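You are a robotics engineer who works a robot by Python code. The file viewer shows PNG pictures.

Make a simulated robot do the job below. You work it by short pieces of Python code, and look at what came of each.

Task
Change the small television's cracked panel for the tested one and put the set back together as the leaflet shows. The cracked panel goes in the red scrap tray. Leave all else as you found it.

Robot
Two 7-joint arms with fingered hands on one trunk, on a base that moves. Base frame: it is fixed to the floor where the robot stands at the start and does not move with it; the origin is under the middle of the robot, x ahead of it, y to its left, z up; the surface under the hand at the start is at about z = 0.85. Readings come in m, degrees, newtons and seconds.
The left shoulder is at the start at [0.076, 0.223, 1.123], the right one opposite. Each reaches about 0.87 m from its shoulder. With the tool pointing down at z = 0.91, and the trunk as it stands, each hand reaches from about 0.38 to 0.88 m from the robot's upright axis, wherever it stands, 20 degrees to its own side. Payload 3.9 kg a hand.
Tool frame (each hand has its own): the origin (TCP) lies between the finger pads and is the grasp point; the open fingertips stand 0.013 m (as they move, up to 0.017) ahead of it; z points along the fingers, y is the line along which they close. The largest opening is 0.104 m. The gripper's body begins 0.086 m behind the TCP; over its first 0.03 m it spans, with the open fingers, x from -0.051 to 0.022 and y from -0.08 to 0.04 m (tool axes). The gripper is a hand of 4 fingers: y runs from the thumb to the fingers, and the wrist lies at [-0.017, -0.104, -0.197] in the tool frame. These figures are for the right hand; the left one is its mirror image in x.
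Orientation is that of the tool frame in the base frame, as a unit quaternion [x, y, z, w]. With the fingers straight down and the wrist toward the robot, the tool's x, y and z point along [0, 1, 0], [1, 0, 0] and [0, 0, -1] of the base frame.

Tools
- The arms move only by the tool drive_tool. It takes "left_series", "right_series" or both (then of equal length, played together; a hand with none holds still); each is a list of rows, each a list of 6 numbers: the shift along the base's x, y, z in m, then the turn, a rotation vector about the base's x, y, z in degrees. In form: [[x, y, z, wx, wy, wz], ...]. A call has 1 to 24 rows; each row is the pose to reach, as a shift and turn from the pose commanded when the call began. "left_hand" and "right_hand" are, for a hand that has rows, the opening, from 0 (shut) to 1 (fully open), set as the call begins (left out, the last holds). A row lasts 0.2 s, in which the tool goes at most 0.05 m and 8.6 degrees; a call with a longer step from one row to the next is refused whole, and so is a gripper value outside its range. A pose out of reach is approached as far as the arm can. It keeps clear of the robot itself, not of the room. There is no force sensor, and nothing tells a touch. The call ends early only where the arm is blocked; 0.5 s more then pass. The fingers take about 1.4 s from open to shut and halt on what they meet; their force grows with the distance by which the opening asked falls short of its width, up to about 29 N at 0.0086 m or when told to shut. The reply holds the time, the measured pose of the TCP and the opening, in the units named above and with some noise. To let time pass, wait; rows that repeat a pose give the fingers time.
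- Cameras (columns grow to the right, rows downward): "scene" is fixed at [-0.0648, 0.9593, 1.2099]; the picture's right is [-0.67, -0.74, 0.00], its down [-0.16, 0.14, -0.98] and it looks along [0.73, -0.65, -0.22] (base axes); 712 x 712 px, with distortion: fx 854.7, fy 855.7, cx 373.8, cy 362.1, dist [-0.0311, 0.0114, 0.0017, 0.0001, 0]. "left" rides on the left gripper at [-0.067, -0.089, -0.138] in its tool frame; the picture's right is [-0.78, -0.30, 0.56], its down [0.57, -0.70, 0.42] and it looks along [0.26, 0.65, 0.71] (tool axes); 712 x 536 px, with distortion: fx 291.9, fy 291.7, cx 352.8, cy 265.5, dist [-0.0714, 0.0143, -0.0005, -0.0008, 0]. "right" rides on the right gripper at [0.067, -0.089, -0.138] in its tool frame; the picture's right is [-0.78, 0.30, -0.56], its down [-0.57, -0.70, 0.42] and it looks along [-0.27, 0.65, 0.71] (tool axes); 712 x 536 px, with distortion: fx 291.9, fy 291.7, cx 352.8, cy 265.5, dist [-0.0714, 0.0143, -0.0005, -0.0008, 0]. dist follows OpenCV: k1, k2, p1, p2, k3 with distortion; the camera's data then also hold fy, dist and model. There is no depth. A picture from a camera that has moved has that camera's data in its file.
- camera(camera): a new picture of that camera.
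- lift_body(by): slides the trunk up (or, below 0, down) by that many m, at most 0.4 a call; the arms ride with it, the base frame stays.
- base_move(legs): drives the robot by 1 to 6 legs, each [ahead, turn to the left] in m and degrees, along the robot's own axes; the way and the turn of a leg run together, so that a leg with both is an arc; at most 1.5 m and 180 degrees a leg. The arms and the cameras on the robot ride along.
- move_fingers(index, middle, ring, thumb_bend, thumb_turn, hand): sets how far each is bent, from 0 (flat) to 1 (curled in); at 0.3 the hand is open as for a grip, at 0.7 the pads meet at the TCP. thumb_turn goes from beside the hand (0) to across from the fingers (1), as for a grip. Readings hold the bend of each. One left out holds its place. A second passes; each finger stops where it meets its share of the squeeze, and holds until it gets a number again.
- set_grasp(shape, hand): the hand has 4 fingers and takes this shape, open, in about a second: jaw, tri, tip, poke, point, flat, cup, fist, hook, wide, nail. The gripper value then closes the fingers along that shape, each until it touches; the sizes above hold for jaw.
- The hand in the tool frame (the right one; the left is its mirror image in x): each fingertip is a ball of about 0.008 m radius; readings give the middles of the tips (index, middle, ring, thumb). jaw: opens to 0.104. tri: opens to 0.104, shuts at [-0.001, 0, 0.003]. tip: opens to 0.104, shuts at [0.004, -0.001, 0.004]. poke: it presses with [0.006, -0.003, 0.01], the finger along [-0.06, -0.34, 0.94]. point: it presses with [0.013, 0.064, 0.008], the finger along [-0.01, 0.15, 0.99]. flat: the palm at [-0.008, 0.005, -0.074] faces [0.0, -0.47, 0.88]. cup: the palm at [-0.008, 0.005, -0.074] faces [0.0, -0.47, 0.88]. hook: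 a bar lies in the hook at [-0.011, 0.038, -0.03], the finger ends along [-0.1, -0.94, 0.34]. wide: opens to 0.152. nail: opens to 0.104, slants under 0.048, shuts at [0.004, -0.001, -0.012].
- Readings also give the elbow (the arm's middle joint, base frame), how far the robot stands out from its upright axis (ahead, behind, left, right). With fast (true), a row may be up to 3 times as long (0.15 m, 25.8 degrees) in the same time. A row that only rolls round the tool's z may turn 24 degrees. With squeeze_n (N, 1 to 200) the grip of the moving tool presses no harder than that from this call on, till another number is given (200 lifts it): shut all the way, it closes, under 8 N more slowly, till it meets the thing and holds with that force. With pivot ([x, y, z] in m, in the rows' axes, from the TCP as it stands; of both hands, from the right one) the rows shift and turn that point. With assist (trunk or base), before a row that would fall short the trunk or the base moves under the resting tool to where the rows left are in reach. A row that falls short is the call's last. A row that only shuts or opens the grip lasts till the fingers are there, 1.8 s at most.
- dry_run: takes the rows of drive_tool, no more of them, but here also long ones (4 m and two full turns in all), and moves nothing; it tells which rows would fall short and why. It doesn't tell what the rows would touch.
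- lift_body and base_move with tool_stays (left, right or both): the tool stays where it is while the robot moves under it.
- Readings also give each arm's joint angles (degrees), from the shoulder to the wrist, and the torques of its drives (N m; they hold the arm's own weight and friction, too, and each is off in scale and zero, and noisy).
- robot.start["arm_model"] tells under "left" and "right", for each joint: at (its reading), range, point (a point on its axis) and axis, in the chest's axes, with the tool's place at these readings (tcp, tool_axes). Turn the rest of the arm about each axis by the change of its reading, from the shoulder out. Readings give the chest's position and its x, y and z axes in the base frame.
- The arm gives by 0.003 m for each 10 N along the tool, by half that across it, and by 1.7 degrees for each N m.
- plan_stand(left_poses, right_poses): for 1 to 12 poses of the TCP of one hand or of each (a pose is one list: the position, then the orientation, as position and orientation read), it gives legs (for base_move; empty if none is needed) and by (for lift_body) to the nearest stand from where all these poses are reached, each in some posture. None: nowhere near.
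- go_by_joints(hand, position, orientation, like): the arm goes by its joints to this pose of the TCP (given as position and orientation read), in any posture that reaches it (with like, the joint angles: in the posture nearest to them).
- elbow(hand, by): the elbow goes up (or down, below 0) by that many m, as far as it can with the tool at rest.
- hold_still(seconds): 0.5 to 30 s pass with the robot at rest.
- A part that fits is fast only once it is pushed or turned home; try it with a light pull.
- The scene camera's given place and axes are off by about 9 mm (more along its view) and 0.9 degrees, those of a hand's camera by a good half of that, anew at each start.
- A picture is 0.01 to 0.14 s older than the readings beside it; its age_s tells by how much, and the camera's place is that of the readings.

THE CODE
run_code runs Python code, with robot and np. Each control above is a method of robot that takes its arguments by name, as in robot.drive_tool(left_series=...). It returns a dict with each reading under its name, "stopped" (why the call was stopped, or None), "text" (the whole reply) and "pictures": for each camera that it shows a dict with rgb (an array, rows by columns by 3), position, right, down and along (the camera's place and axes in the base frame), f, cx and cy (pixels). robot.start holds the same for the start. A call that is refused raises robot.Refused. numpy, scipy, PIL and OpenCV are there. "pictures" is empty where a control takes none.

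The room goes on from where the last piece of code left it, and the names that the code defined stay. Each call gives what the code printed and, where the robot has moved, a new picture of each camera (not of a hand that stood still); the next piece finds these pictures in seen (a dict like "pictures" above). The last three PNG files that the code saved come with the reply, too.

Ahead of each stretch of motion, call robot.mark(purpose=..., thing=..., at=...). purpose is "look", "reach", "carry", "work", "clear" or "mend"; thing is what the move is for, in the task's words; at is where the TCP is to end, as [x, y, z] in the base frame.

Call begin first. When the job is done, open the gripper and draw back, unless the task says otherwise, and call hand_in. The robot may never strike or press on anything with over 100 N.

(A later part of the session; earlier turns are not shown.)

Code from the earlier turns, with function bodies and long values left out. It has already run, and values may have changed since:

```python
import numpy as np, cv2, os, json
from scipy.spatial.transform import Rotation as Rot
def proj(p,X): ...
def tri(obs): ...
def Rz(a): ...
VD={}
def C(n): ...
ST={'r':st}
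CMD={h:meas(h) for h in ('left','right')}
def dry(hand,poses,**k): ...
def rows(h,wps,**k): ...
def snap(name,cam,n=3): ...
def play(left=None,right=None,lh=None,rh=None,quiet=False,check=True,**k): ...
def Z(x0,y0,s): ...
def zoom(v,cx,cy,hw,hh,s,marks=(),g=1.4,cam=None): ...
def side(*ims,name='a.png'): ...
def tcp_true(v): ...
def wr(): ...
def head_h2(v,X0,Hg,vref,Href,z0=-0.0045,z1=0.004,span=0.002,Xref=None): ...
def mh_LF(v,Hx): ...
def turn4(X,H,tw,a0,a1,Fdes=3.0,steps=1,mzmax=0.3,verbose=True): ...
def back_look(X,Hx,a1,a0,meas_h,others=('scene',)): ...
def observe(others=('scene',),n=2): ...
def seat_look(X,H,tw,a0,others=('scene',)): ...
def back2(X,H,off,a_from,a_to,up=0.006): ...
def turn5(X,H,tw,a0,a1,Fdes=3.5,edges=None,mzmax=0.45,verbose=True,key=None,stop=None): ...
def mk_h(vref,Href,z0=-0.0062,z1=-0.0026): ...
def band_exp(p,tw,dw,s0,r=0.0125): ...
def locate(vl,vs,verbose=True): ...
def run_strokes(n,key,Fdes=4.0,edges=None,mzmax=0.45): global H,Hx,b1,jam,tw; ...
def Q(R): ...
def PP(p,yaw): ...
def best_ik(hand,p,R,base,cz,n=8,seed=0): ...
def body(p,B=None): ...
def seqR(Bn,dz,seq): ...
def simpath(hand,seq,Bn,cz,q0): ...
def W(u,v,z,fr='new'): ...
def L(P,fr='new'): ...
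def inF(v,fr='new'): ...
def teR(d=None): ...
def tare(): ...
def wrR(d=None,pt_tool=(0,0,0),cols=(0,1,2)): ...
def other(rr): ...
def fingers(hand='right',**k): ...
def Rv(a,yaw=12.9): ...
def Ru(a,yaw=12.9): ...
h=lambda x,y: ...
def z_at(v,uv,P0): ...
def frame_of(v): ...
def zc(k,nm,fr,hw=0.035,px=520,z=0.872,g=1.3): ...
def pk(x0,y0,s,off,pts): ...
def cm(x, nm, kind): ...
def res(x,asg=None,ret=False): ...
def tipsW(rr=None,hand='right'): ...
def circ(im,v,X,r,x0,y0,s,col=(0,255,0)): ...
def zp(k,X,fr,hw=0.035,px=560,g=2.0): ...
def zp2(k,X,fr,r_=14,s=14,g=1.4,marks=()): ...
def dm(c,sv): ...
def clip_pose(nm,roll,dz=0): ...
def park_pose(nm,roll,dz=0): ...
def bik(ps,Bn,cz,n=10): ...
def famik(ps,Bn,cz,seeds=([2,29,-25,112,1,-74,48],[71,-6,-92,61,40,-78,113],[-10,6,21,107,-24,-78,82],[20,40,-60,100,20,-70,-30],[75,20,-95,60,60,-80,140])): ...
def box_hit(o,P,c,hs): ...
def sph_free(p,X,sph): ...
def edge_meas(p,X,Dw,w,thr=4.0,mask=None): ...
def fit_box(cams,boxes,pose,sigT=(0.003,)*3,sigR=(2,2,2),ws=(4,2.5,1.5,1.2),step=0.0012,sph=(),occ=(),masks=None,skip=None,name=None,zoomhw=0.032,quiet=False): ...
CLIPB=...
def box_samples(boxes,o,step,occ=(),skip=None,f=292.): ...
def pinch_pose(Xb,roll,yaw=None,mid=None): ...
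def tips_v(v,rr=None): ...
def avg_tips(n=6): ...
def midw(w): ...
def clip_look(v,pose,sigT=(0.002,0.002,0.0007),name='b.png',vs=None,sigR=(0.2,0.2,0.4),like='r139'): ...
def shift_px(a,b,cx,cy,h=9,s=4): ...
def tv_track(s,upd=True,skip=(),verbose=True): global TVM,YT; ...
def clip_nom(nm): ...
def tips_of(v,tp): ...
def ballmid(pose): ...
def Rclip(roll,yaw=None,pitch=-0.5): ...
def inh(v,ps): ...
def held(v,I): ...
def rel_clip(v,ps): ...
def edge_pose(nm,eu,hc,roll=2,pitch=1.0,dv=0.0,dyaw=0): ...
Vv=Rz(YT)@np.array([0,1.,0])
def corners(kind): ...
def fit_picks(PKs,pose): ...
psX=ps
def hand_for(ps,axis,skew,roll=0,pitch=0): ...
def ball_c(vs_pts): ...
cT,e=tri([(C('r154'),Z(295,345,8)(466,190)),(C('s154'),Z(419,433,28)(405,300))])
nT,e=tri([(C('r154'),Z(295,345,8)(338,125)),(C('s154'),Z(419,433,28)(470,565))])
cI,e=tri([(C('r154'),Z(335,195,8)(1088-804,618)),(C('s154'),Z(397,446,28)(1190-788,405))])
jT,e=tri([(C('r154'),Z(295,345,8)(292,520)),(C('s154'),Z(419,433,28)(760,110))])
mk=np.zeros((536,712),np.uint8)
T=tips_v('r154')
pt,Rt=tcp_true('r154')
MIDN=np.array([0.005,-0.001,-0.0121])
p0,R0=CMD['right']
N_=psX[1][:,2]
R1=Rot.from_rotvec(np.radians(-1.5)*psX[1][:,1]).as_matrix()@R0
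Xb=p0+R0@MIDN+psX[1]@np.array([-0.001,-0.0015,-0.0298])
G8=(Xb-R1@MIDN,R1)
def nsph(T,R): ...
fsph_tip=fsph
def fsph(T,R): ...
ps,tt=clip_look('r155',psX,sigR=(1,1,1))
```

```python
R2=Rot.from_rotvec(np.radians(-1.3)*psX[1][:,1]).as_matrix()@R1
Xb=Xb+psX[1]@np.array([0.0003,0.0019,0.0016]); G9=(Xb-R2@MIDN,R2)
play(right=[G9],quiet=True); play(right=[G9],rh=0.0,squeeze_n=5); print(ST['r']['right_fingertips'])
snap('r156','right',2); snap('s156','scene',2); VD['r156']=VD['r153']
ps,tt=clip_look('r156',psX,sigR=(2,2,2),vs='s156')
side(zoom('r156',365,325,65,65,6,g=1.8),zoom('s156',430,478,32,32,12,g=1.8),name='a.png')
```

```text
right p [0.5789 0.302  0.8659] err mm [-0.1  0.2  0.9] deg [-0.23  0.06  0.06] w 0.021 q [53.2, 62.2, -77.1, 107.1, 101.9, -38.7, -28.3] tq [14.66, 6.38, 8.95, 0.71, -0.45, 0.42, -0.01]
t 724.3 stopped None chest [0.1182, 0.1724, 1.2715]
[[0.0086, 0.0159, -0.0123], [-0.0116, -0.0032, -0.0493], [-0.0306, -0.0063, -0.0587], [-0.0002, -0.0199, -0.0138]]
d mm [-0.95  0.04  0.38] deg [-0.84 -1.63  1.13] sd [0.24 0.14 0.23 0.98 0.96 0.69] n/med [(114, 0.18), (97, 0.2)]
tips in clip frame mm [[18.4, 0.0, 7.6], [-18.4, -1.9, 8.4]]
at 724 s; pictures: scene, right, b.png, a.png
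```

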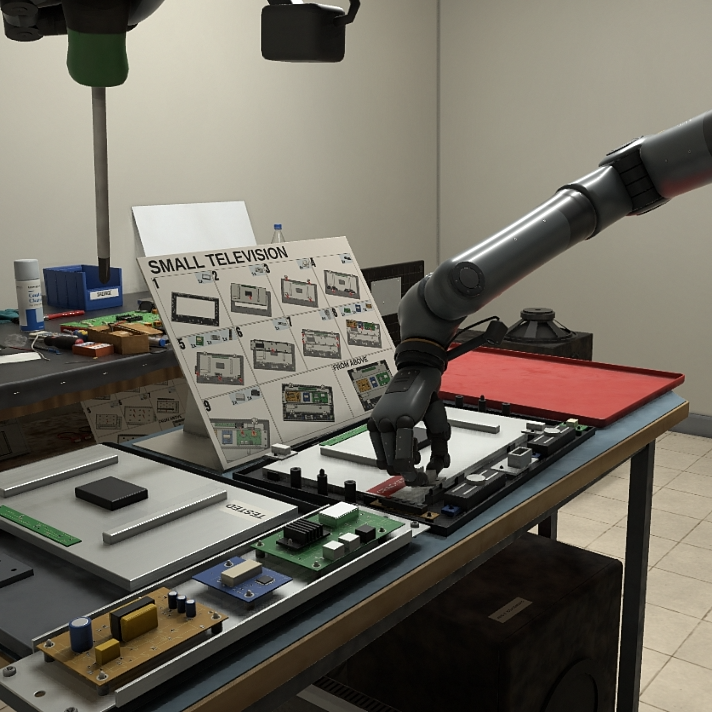

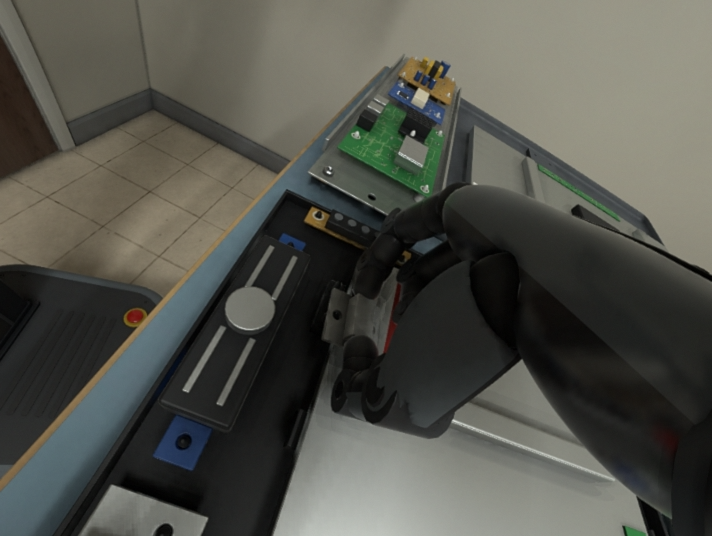

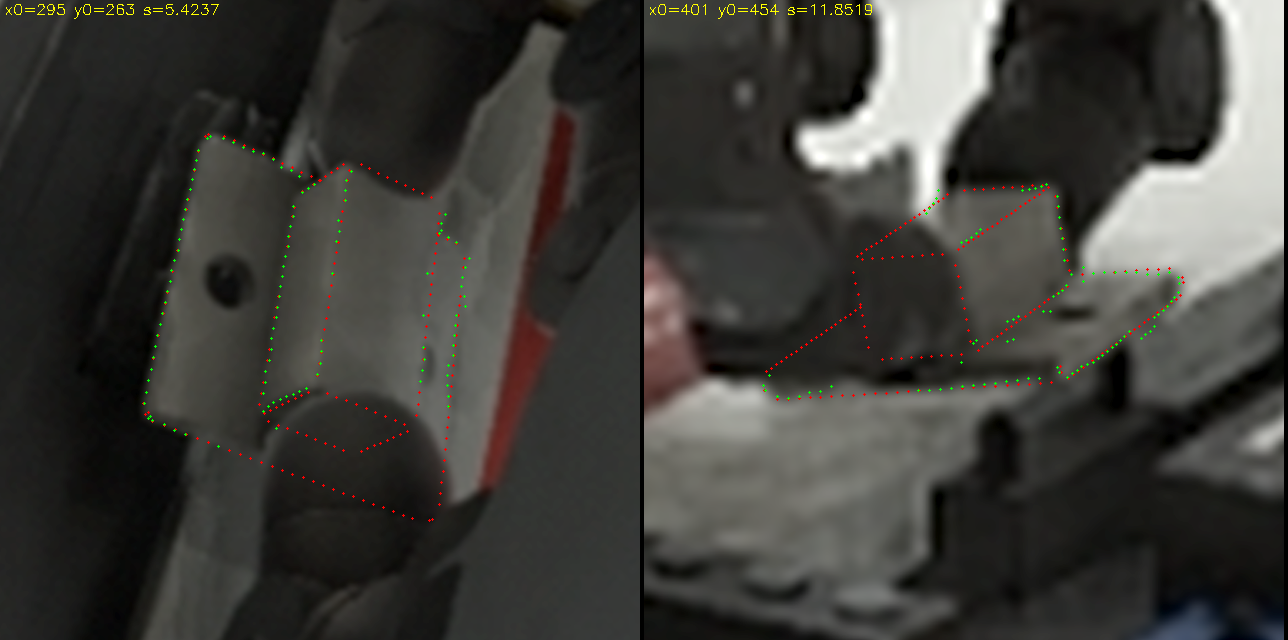

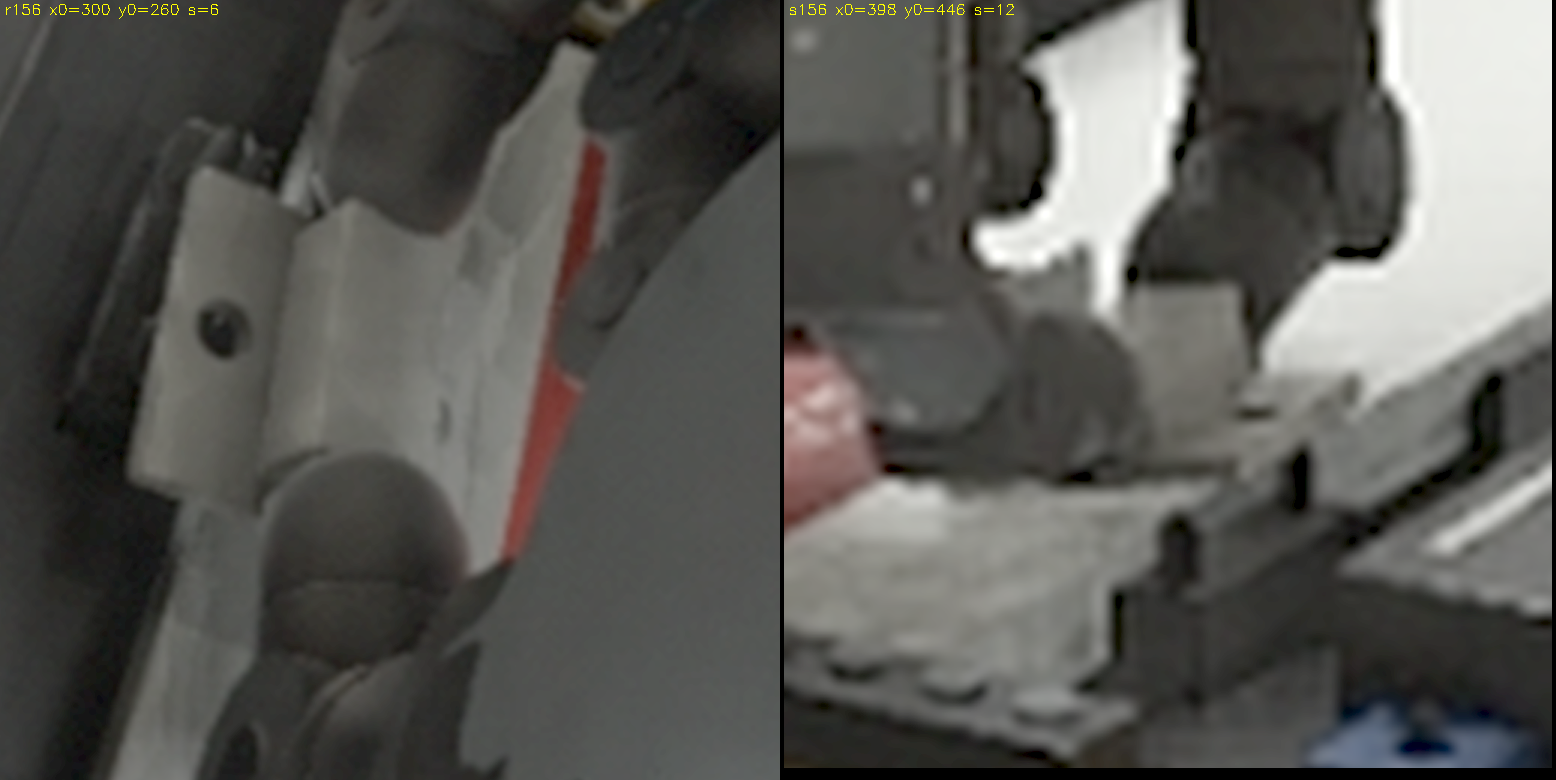

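```python
I0=inh('r156',ps)
robot.mark(purpose='carry',thing='near-left white clip',at=[float(x) for x in W(-0.125,-0.29,0.853)])
play(right=[(G9[0]+N_*d,R2) for d in(0.003,0.008,0.014)]); print(ST['r']['right_fingertips'])
snap('r157','right',2); snap('s157','scene',2); VD['r157']=VD['r153']
ps,tt=clip_look('r157',held('r157',I0),sigT=(0.002,0.002,0.002),sigR=(3,3,3),vs='s157')
side(zoom('r157',365,325,65,65,6,g=1.8),zoom('s157',430,470,32,32,12,g=1.8),name='a.png')
```

```text
right p [0.583  0.3026 0.8782] err mm [ 0.9 -0.2 -0.5] deg [-0.29 -0.18  0.3 ] w 0.0192 q [54.0, 63.2, -76.1, 108.1, 102.5, -39.8, -27.7] tq [14.97, 6.06, 8.59, 0.91, -0.48, 0.4, 0.04]
t 725.2 stopped None chest [0.1182, 0.1724, 1.2715]
[[0.0085, 0.0148, -0.0122], [-0.0112, -0.0021, -0.0559], [-0.0302, -0.006, -0.0622], [0.0001, -0.0197, -0.0131]]
d mm [ 0.24 -0.41 -1.3 ] deg [-0.42  0.32  0.34] sd [0.32 0.18 0.29 0.64 1.23 0.9 ] n/med [(108, 0.15), (101, 0.28)]
tips in clip frame mm [[17.1, 0.4, 8.9], [-18.4, -1.2, 8.9]]
at 725 s; pictures: scene, right, b.png, a.png
```

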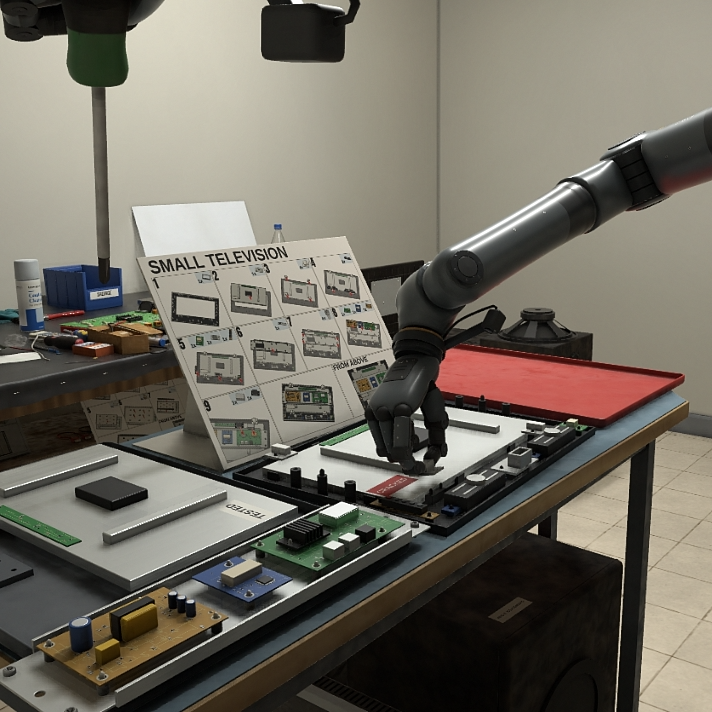

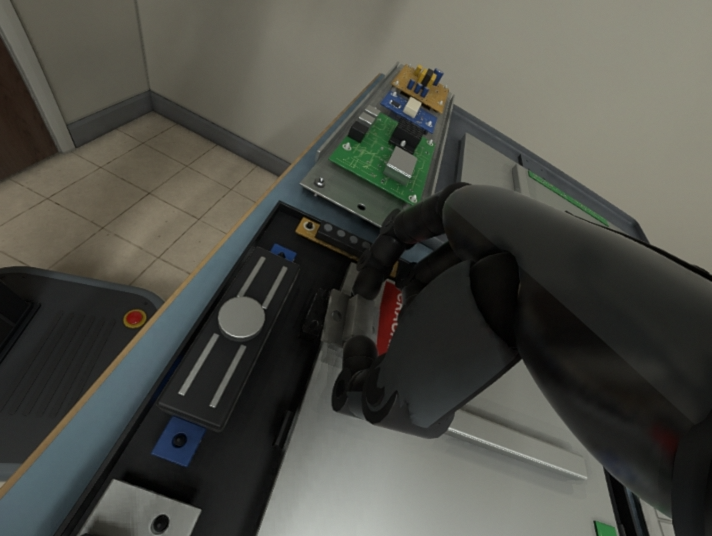

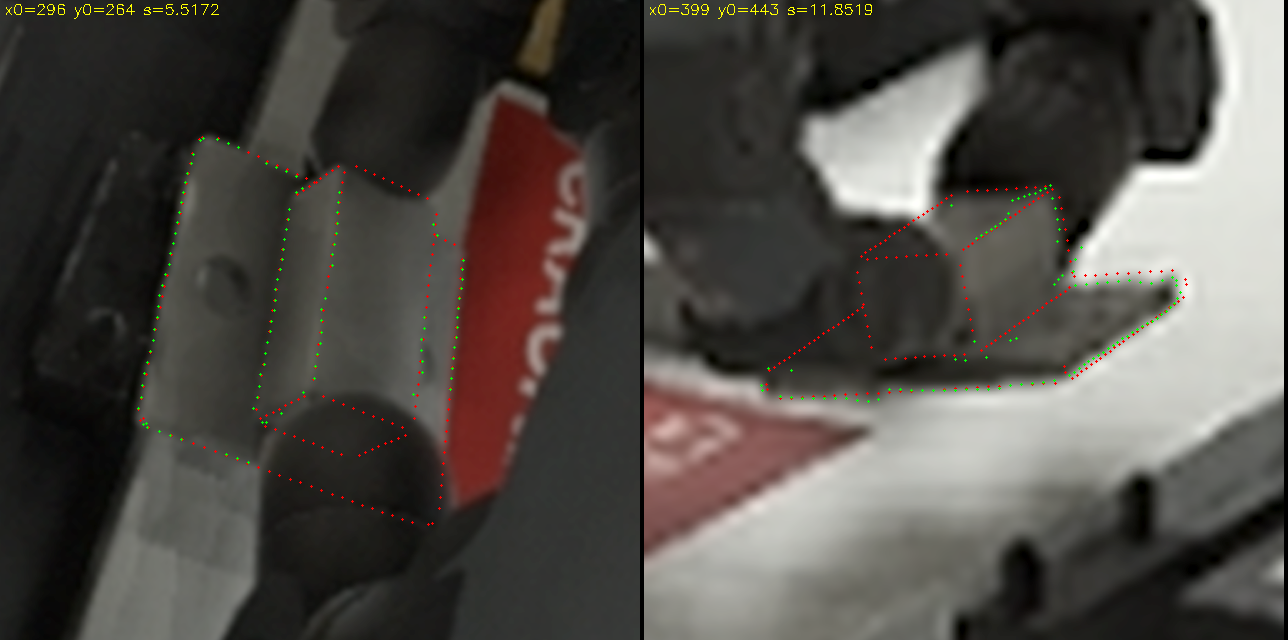

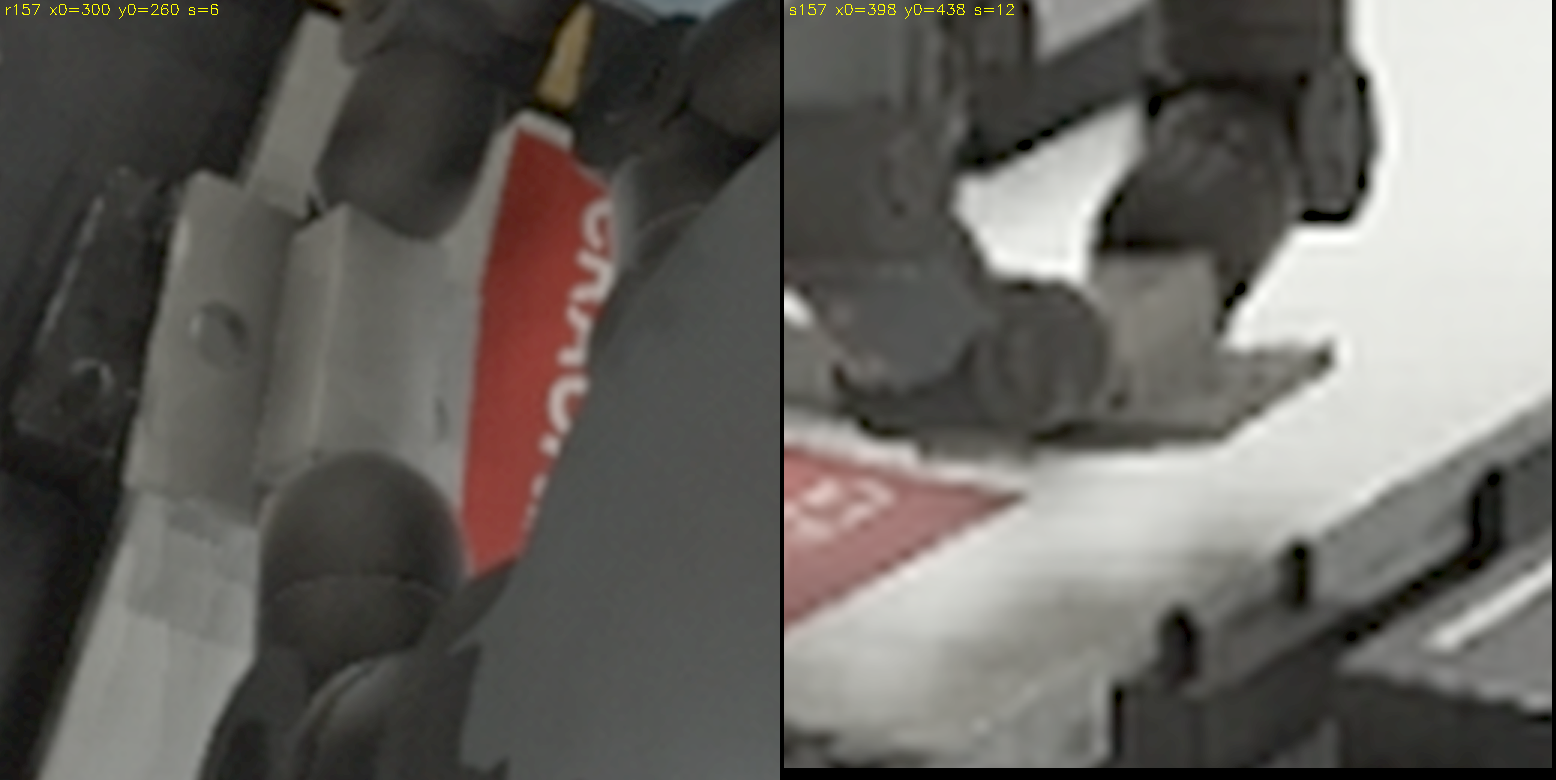

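```python
I0=inh('r157',ps); print(np.round(I0[0],4))
def tool_for(I,pose): R=pose[1]@I[1].T; return (pose[0]-R@I[0],R)
PKD={'NL':(W(-0.130,-0.310,0.858),Rz(YT+90))}
G=tool_for(I0,PKD['NL']); p0,R0=CMD['right']
seq=rows('right',[(p0+[0,0,0.016]-0.01*Vv,R0,0.02),(G[0]+[0,0,0.042]+0.04*Vv,G[1],0.045),(G[0]+[0,0,0.018],G[1],0.02),(G[0]+[0,0,0.004],G[1],0.008)],rnd=0.6)
print(len(seq)); play(right=seq); print(ST['r']['right_fingertips'])
snap('r158','right',2); snap('s158','scene',1); VD['r158']=np.zeros(6)
ps,tt=clip_look('r158',held('r158',I0),sigT=(0.001,0.001,0.001),sigR=(3,3,3))
side(zoom('r158',365,325,65,65,6,g=1.8),name='a.png')
```

```text
[ 0.0046 -0.002  -0.0037]
15
right p [ 0.6523 -0.13    0.8577] err mm [ 1.6 -0.2 -0.5] deg [-0.06 -0.04 -0.05] w 0.0191 q [21.9, 101.8, -66.6, 88.2, 159.5, -51.0, -111.0] tq [8.01, 16.01, 6.44, -2.24, -0.16, -0.26, -0.02]
t 728.5 stopped None chest [0.1184, 0.1723, 1.2714]
[[0.0091, 0.0158, -0.0116], [-0.0112, -0.0021, -0.0559], [-0.0297, -0.005, -0.063], [0.0, -0.0184, -0.0138]]
d mm [ 0.16 -0.17  0.04] deg [-0.15  1.03  0.5 ] sd [0.38 0.36 0.62 0.97 1.21 0.89] n/med [(111, 0.13)]
tips in clip frame mm [[17.9, 0.8, 8.6], [-17.5, -1.3, 9.3]]
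at 729 s; pictures: scene, right, b.png, a.png
```

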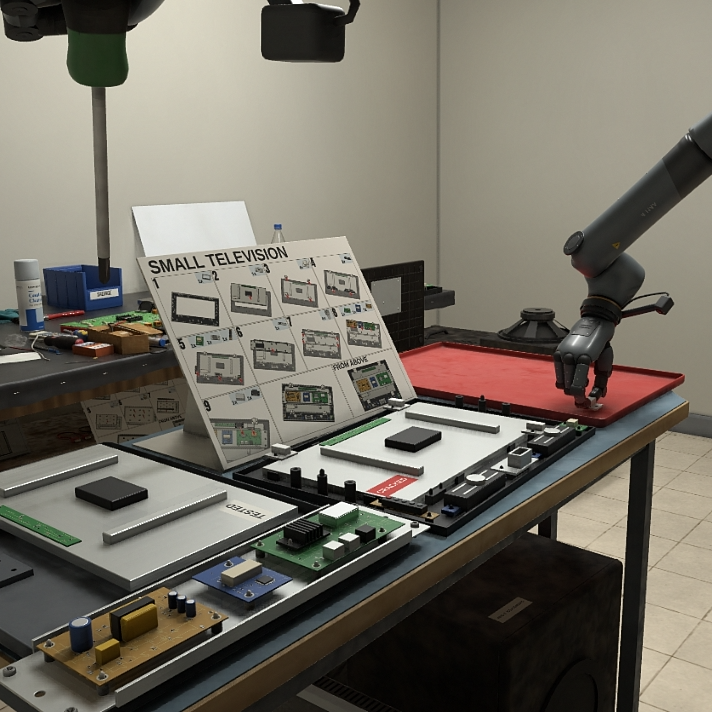

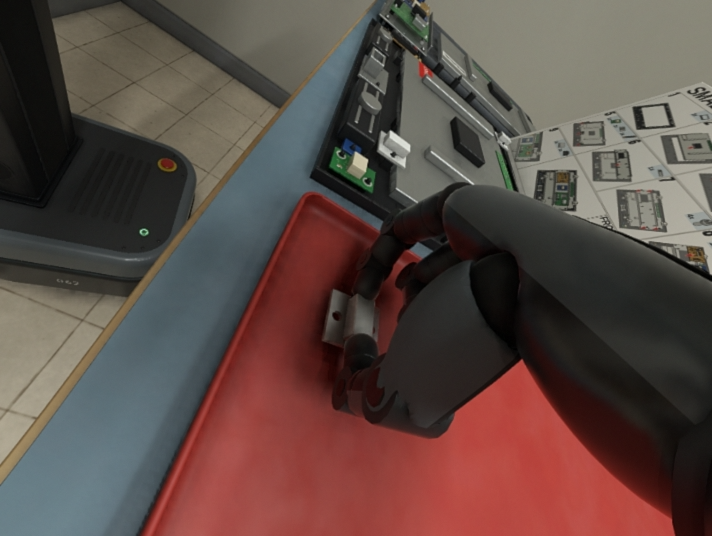

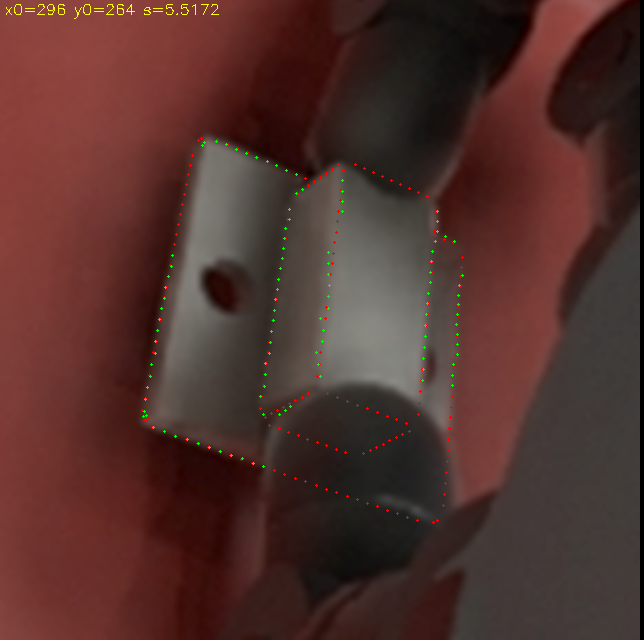

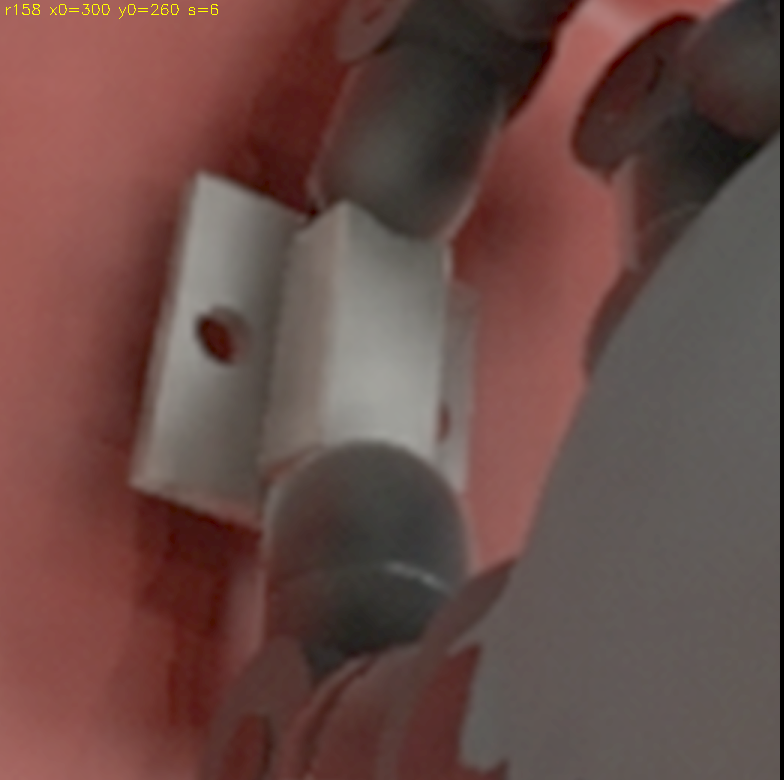

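```python
p0,R0=CMD['right']
play(right=[(p0+[0,0,-0.003],R0),(p0+[0,0,-0.0052],R0)],quiet=True); snap('r159','right',1); VD['r159']=np.zeros(6)
ps_,tt=clip_look('r159',held('r159',I0),sigT=(0.001,0.001,0.001),sigR=(3,3,3),name=None); print(L(ps_[0]))
robot.mark(purpose='clear',thing='near-left white clip',at=[float(x) for x in p0+[0,0,0.04]])
play(right=[CMD['right']],rh=0.32,quiet=True)
play(right=[(p0+[0,0,d],R0) for d in (0.002,0.014,0.032)])
snap('r160','right',3); snap('s160','scene',3); VD['r160']=np.zeros(6)
ps,tt=clip_look('r160',(W(-0.130,-0.310,0.857),Rz(YT+90)),sigT=(0.003,0.003,0.003),sigR=(0.5,0.5,3),vs='s160'); print(L(ps[0]))
```

```text
d mm [ 0.13 -0.1   0.13] deg [-0.28  1.23  0.53] sd [0.41 0.4  0.66 0.87 1.24 0.86] n/med [(110, 0.16)]
tips in clip frame mm [[17.9, 0.7, 8.6], [-17.5, -1.4, 9.1]]
[-0.1282193  -0.31114224  0.85851462]
right p [ 0.6504 -0.1314  0.8914] err mm [-0.3 -1.6  1.2] deg [-0.18 -0.05 -0.05] w 0.0331 q [22.0, 107.1, -65.3, 92.3, 160.7, -52.1, -109.6] tq [7.87, 15.43, 6.9, -3.4, -0.15, -0.31, -0.02]
t 731.7 stopped None chest [0.1179, 0.1725, 1.2714]
d mm [-0.28 -2.   -0.16] deg [-0.74  0.16 -0.1 ] sd [0.18 0.15 0.21 0.63 0.5  0.64] n/med [(186, 0.32), (201, 0.17)]
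tips in clip frame mm [[25.7, -0.5, 46.4], [-24.6, 0.5, 47.4]]
[-0.12800456 -0.31028412  0.85683594]
at 732 s; pictures: scene, right, b.png
```

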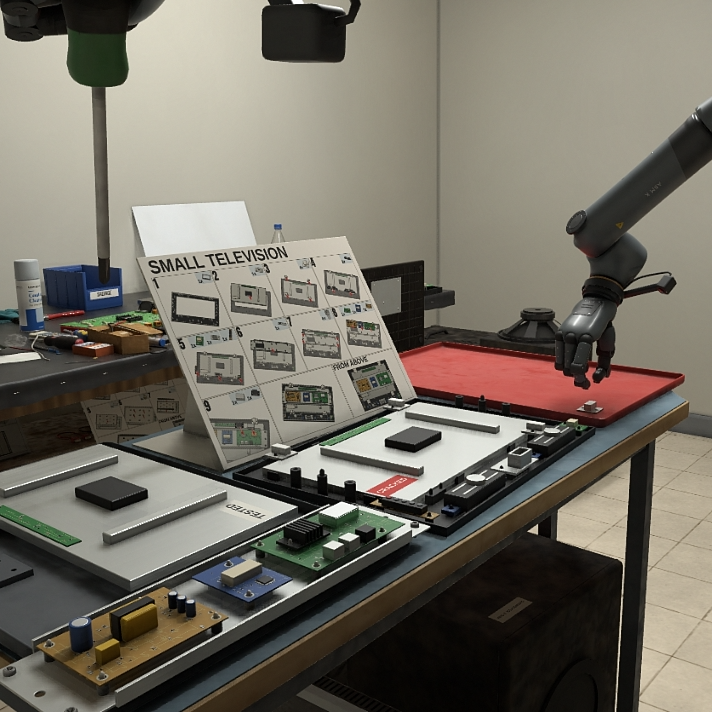

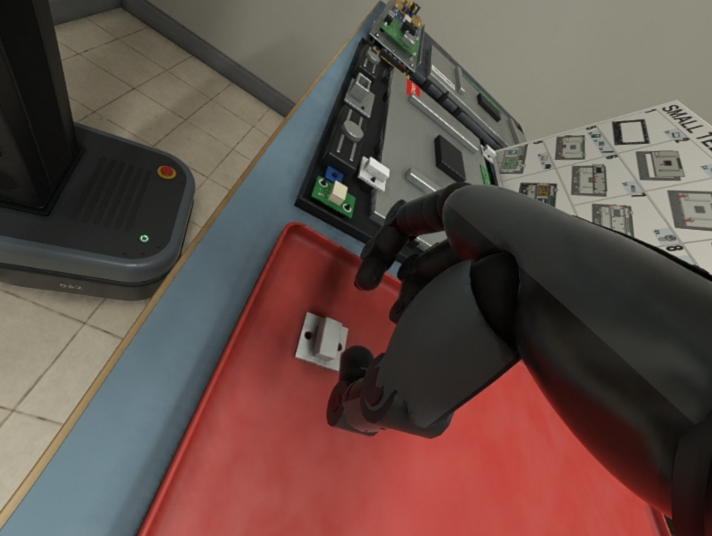

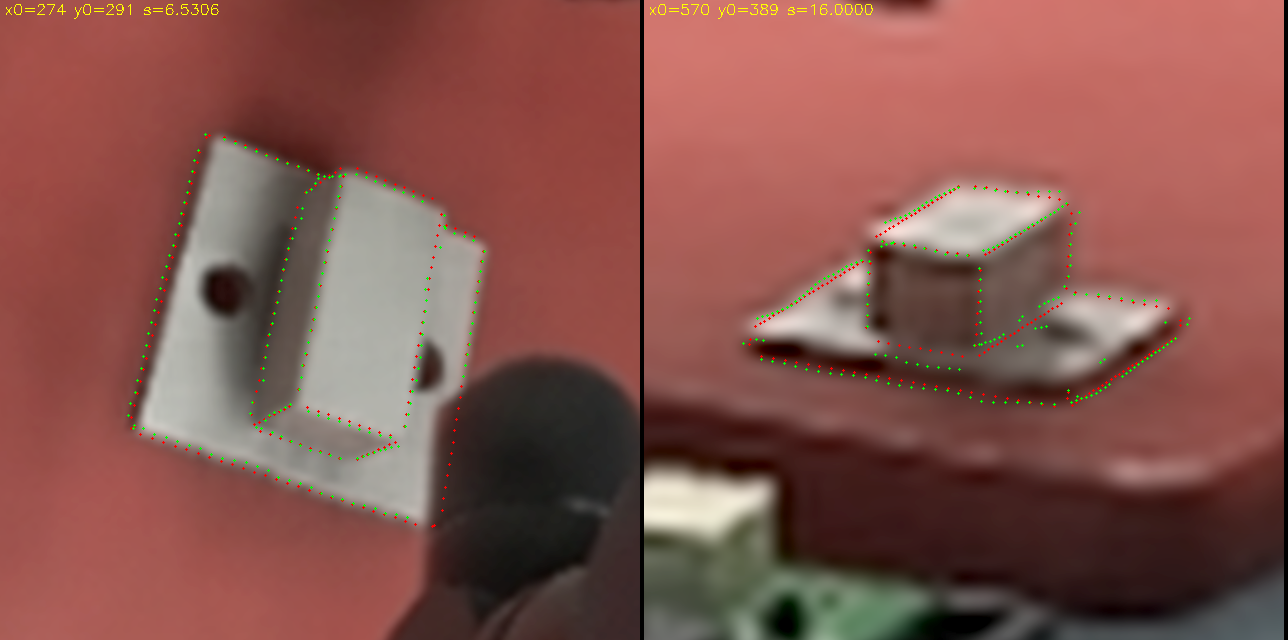

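```python
PKD['NL']=ps
MIDV=np.array([0.0036,-0.0012,0.0034])
def vpinch(ps,e,h,roll=8,pitch=3.0,dv=0.0):
    R=hand_for(ps,[0,1,0],17.5,roll=roll,pitch=pitch); return (ps[0]+ps[1]@np.array([e,dv,h])-R@MIDV,R)
nomNR=clip_nom('NR'); g=vpinch(nomNR,0.009,0.024)
print(np.round(Rz(YT).T@g[1],3)); print(np.round(Rz(YT).T@Rclip(8,YT+90-17.5,3.0),3))
print([np.round((g[1]@np.array(t))@nomNR[1]*1e3,1) for t in([0.0074,0.0095,0.0043],[-0.0002,-0.0119,0.0025])])
seq=rows('right',[(g[0]+[0,0,0.022],g[1],0.04,6)]); print(len(seq),dry('right',seq))
```

```text
[[-0.944  0.298  0.139]
 [ 0.307  0.95   0.052]
 [-0.117  0.092 -0.989]]
[[-0.944  0.298  0.139]
 [ 0.307  0.95   0.052]
 [-0.117  0.092 -0.989]]
[array([-3.6, 11.5, -4.2]), array([ -3. , -11.2,  -3.5])]
6 every row is in reach
right fingertips at the last pose, as now bent (base frame): [[0.625, 0.068, 0.929], [0.638, 0.037, 0.963], [0.656, 0.03, 0.973], [0.63, 0.017, 0.927]]
at 732 s; pictures: scene
```

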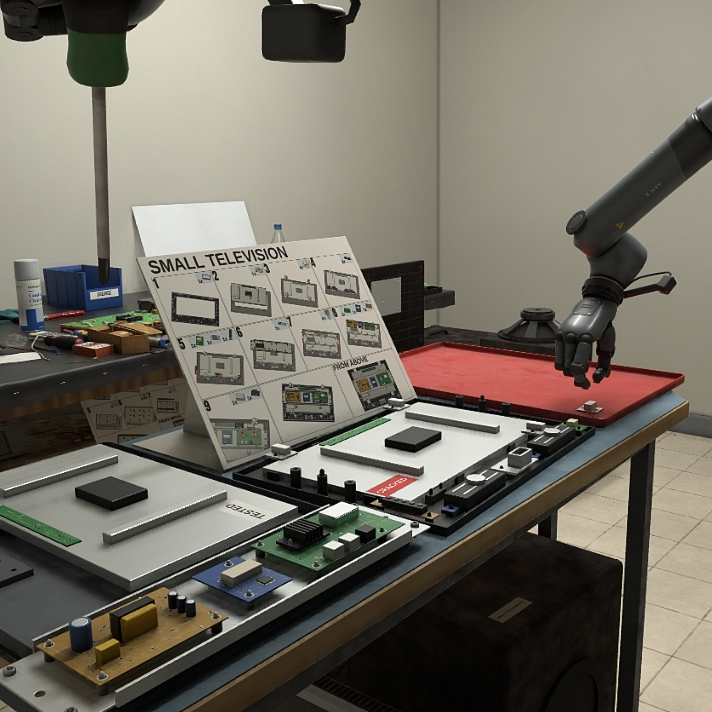

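```python
def vpinch(ps,e,h,roll=8,pitch=3.7,dv=0.0,skew=18):
    R=hand_for(ps,[0,1,0],skew,roll=roll,pitch=pitch); return (ps[0]+ps[1]@np.array([e,dv,h])-R@MIDV,R)
g=vpinch(nomNR,0.009,0.022)
robot.mark(purpose='reach',thing='near-right white clip',at=[float(x) for x in vpinch(nomNR,0.009,0.008)[0]])
play(right=rows('right',[(g[0]+[0,0,0.022],g[1],0.04,6)]),quiet=True)
other(robot.set_grasp(shape='tip',hand='right'))
play(right=rows('right',[(g[0]+[0,0,0.008],g[1],0.004),(g[0],g[1],0.003)]),rh=0.17); print(ST['r']['right_fingertips'])
snap('r161','right',3); snap('s161','scene',3); VD['r161']=np.zeros(6); tv_track('s161')
ps,tt=clip_look('r161',clip_nom('NR'),sigT=(0.003,0.003,0.001))
side(zoom('r161',345,335,65,65,6,g=1.8),zoom('s161',545,420,26,26,15,g=1.8),name='a.png')
```

```text
right p [0.6342 0.0448 0.8941] err mm [1.2 0.5 1.5] deg [-0.09 -0.16  0.13] w 0.0197 q [23.3, 106.8, -60.3, 121.5, 146.4, -17.6, -85.7] tq [8.28, 12.15, 6.98, -0.75, -0.32, 0.2, -0.03]
t 736.9 stopped None chest [0.1183, 0.1723, 1.2714]
[[0.0081, 0.0143, 0.0043], [-0.0112, -0.0032, -0.0458], [-0.0294, -0.0058, -0.0545], [0.0001, -0.0193, 0.0025]]
set moved mm [-0.32  0.24] deg 0.034 n 15 med 0.10 max 0.37
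d mm [0.19 0.4  0.05] deg [ 0.03  0.02 -0.01] sd [0.35 0.27 0.58 0.2  0.2  0.31] n/med [(179, 0.16)]
tips in clip frame mm [[12.4, 16.1, 22.8], [9.4, -18.4, 22.0]]
at 737 s; pictures: scene, right, b.png, a.png
```

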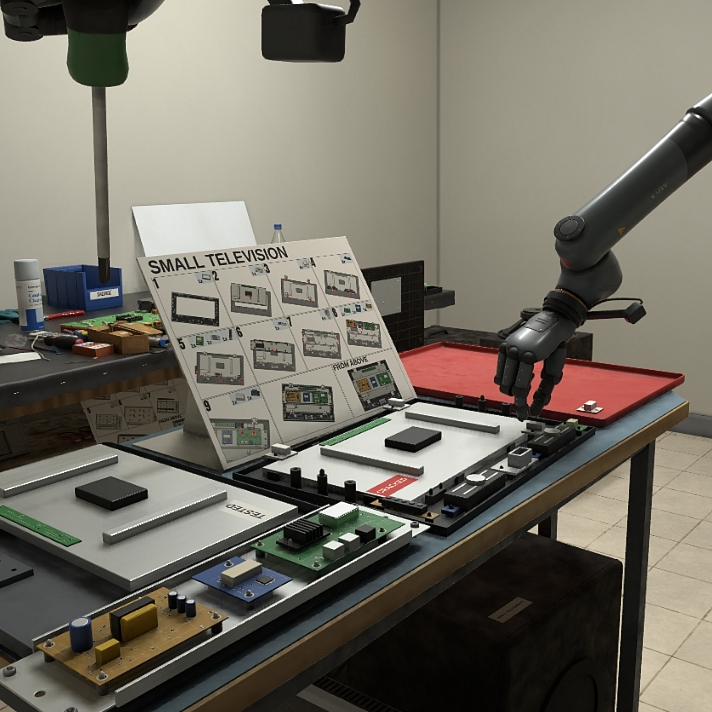

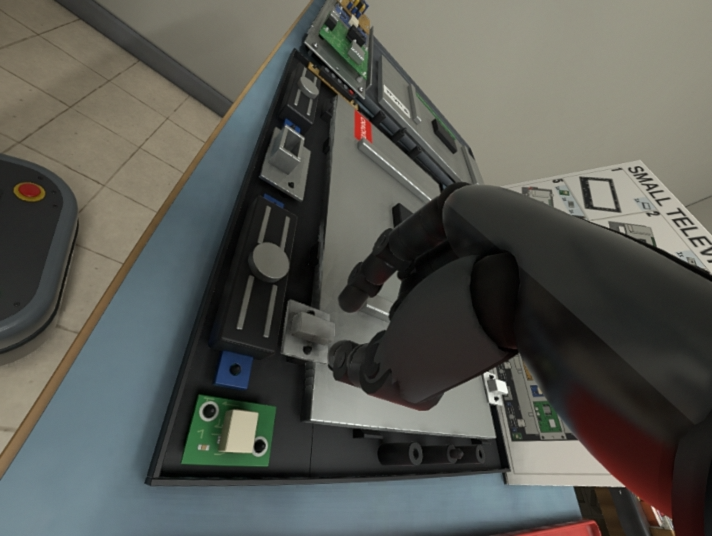

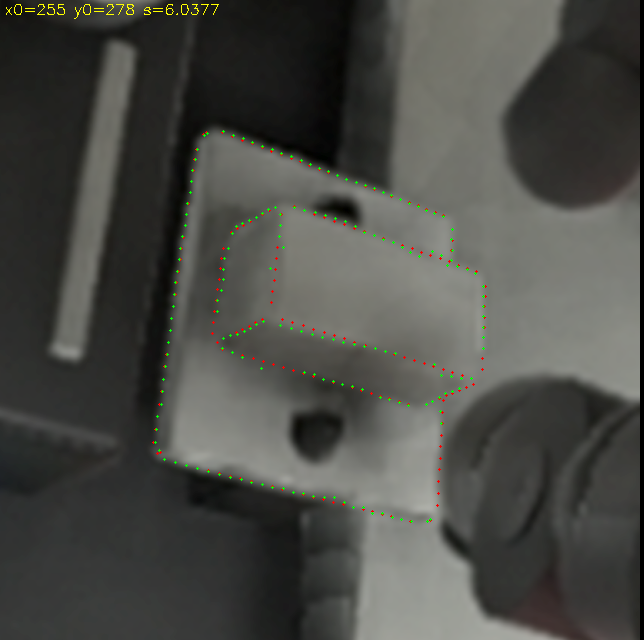

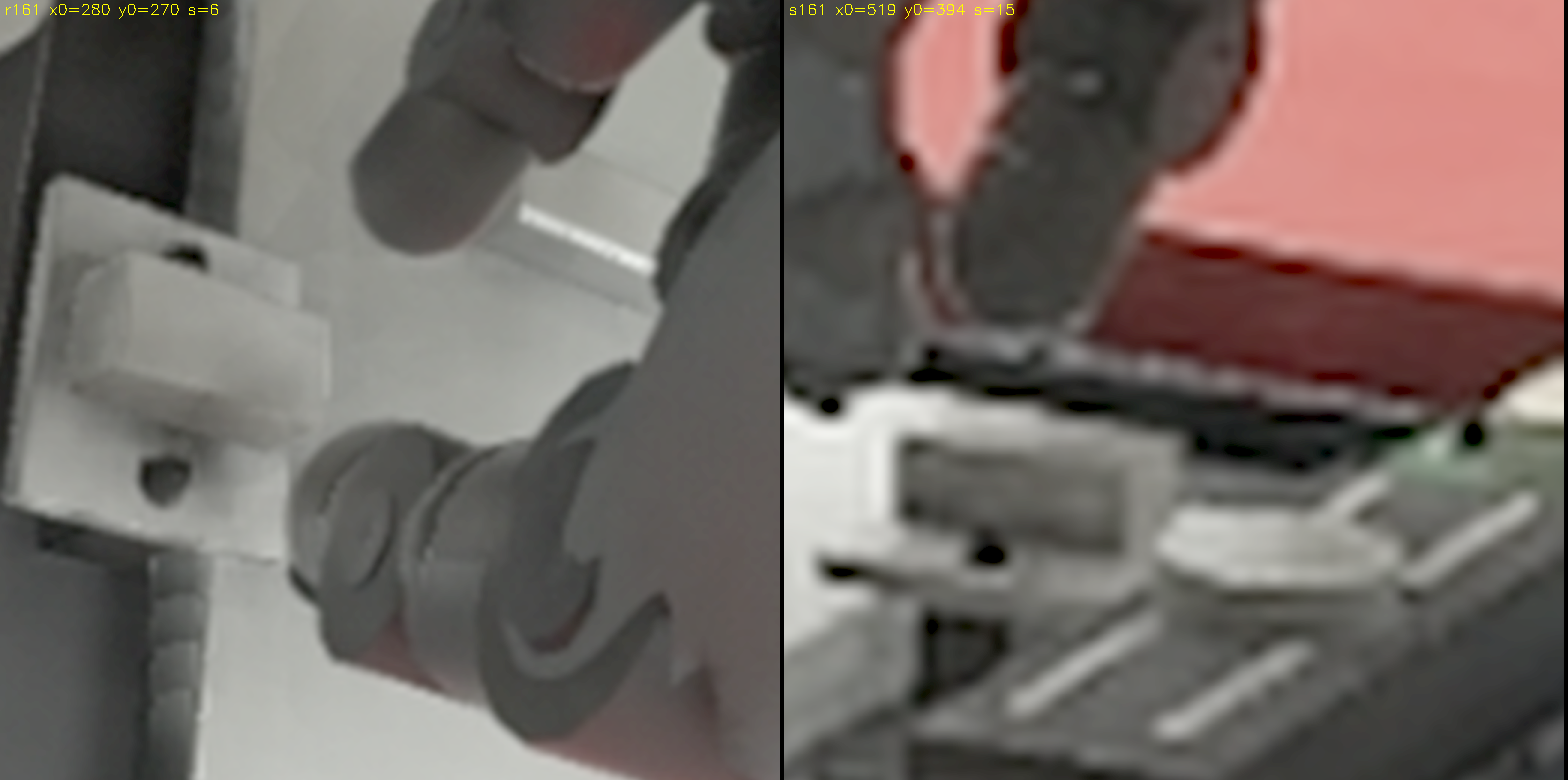

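```python
T=tips_v('r161'); spkR=[(np.array([-0.036,0.03,-0.004]),np.array([0.014,0.05,0.0092]))]
pS=fit_box([C('s161')],CLIPB,ps,sigT=(0.001,0.001,0.002),sigR=(0.2,0.2,0.3),sph=fsph(T,tcp_true('r161')[1]),occ=spkR)
im=zoom('s161',530,415,24,24,18,g=1.8)
for i in(0,3): circ(im,'s161',T[i],0.0076,506,391,18)
for q in (proj(C('s161'),ps[0]+np.vstack([corners('P'),corners('H')])@ps[1].T)-[506,391]+.5)*18: cv2.drawMarker(im,(int(q[0]),int(q[1])),(255,0,0),0,9,1)
im2=zoom('r161',345,330,54,54,8,g=1.8)
for i in(0,3): circ(im2,'r161',T[i],0.0076,291,276,8)
side(im,im2,name='a.png')
```

```text
d mm [-0.17 -0.13  0.33] deg [-0.01  0.02  0.  ] sd [0.51 0.94 0.39 0.2  0.2  0.3 ] n/med [(116, 0.21)]
at 737 s; pictures: a.png
```

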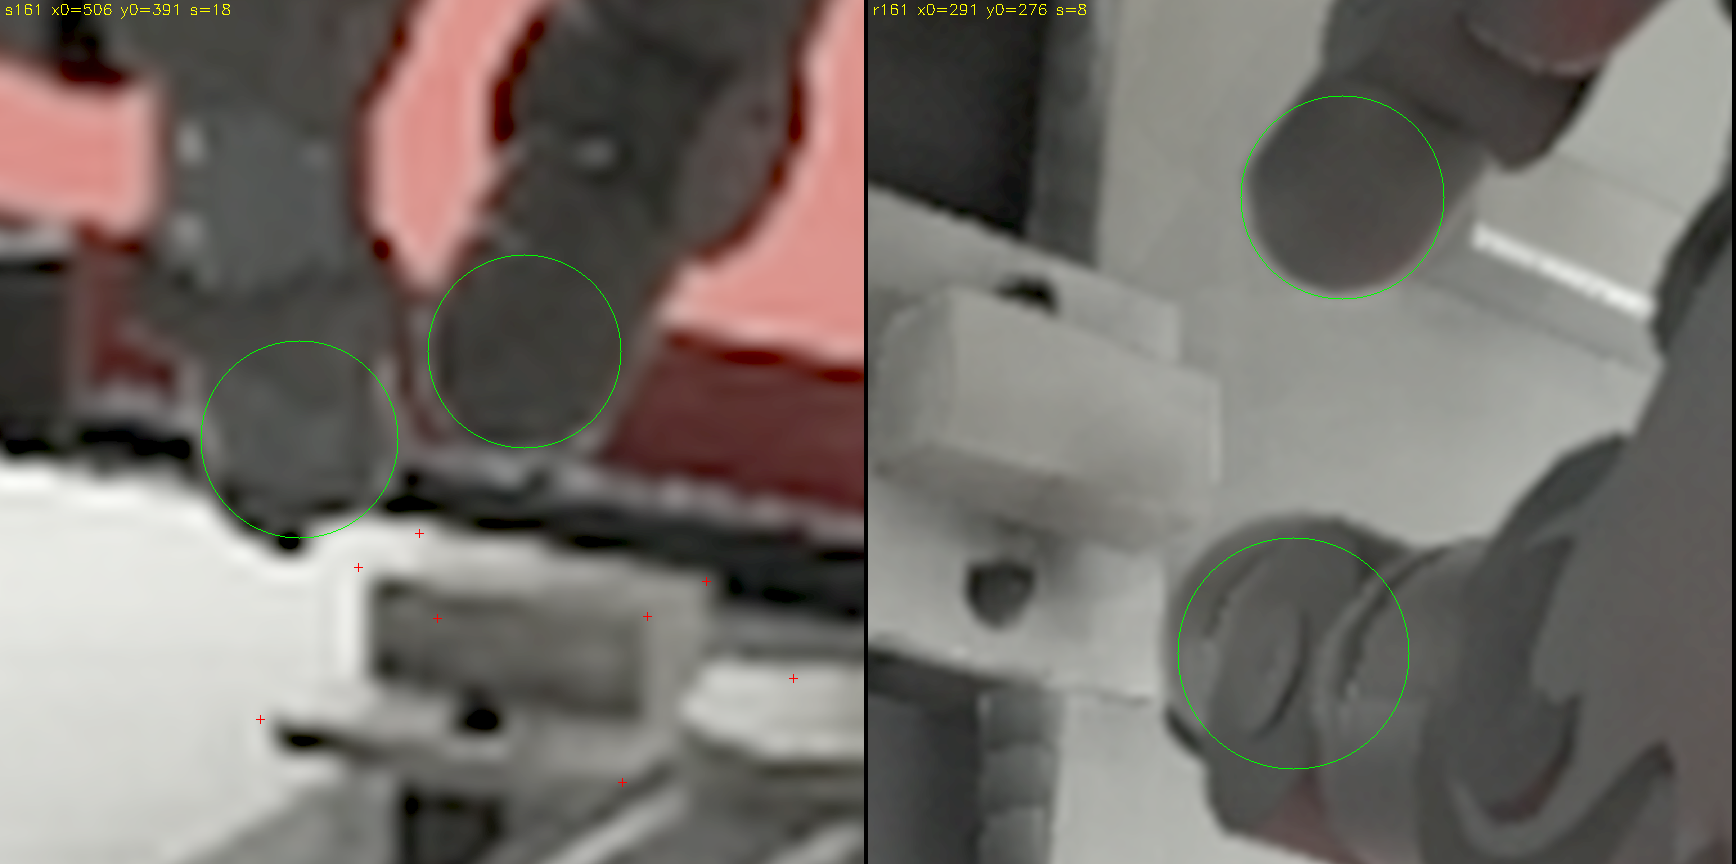

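```python
p0,R0=CMD['right']; GN=(p0+Rz(YT)@np.array([-0.0022,0.001,-0.0143]),R0)
play(right=[(GN[0]+[0,0,d],R0) for d in(0.010,0.005,0.002,0)],quiet=True)
play(right=[GN],rh=0.0,squeeze_n=15); print(ST['r']['right_fingertips'])
snap('r162','right',3); snap('s162','scene',2); VD['r162']=np.zeros(6)
ps,tt=clip_look('r162',ps,sigT=(0.002,0.002,0.001),sigR=(1,1,2))
side(zoom('r162',345,335,65,65,6,g=1.8),zoom('s162',540,422,26,26,15,g=1.8),name='a.png')
```

```text
right p [0.6298 0.0459 0.8806] err mm [-0.9  1.1  2.3] deg [-0.07 -0.15 -0.1 ] w 0.0052 q [22.5, 105.0, -61.0, 121.0, 144.8, -16.3, -85.7] tq [7.14, 10.13, 6.3, -0.59, -0.24, 0.2, -0.17]
t 739.1 stopped None chest [0.1157, 0.1736, 1.2728]
[[0.008, 0.0102, 0.0038], [-0.0111, -0.0036, -0.0493], [-0.0305, -0.0068, -0.0571], [-0.0006, -0.0156, 0.0041]]
d mm [-1.37  0.09 -0.09] deg [0.09 0.15 0.06] sd [0.42 0.33 0.64 0.65 0.92 0.69] n/med [(134, 0.15)]
tips in clip frame mm [[7.1, 13.7, 9.6], [7.4, -13.4, 7.8]]
at 739 s; pictures: scene, right, b.png, a.png
```

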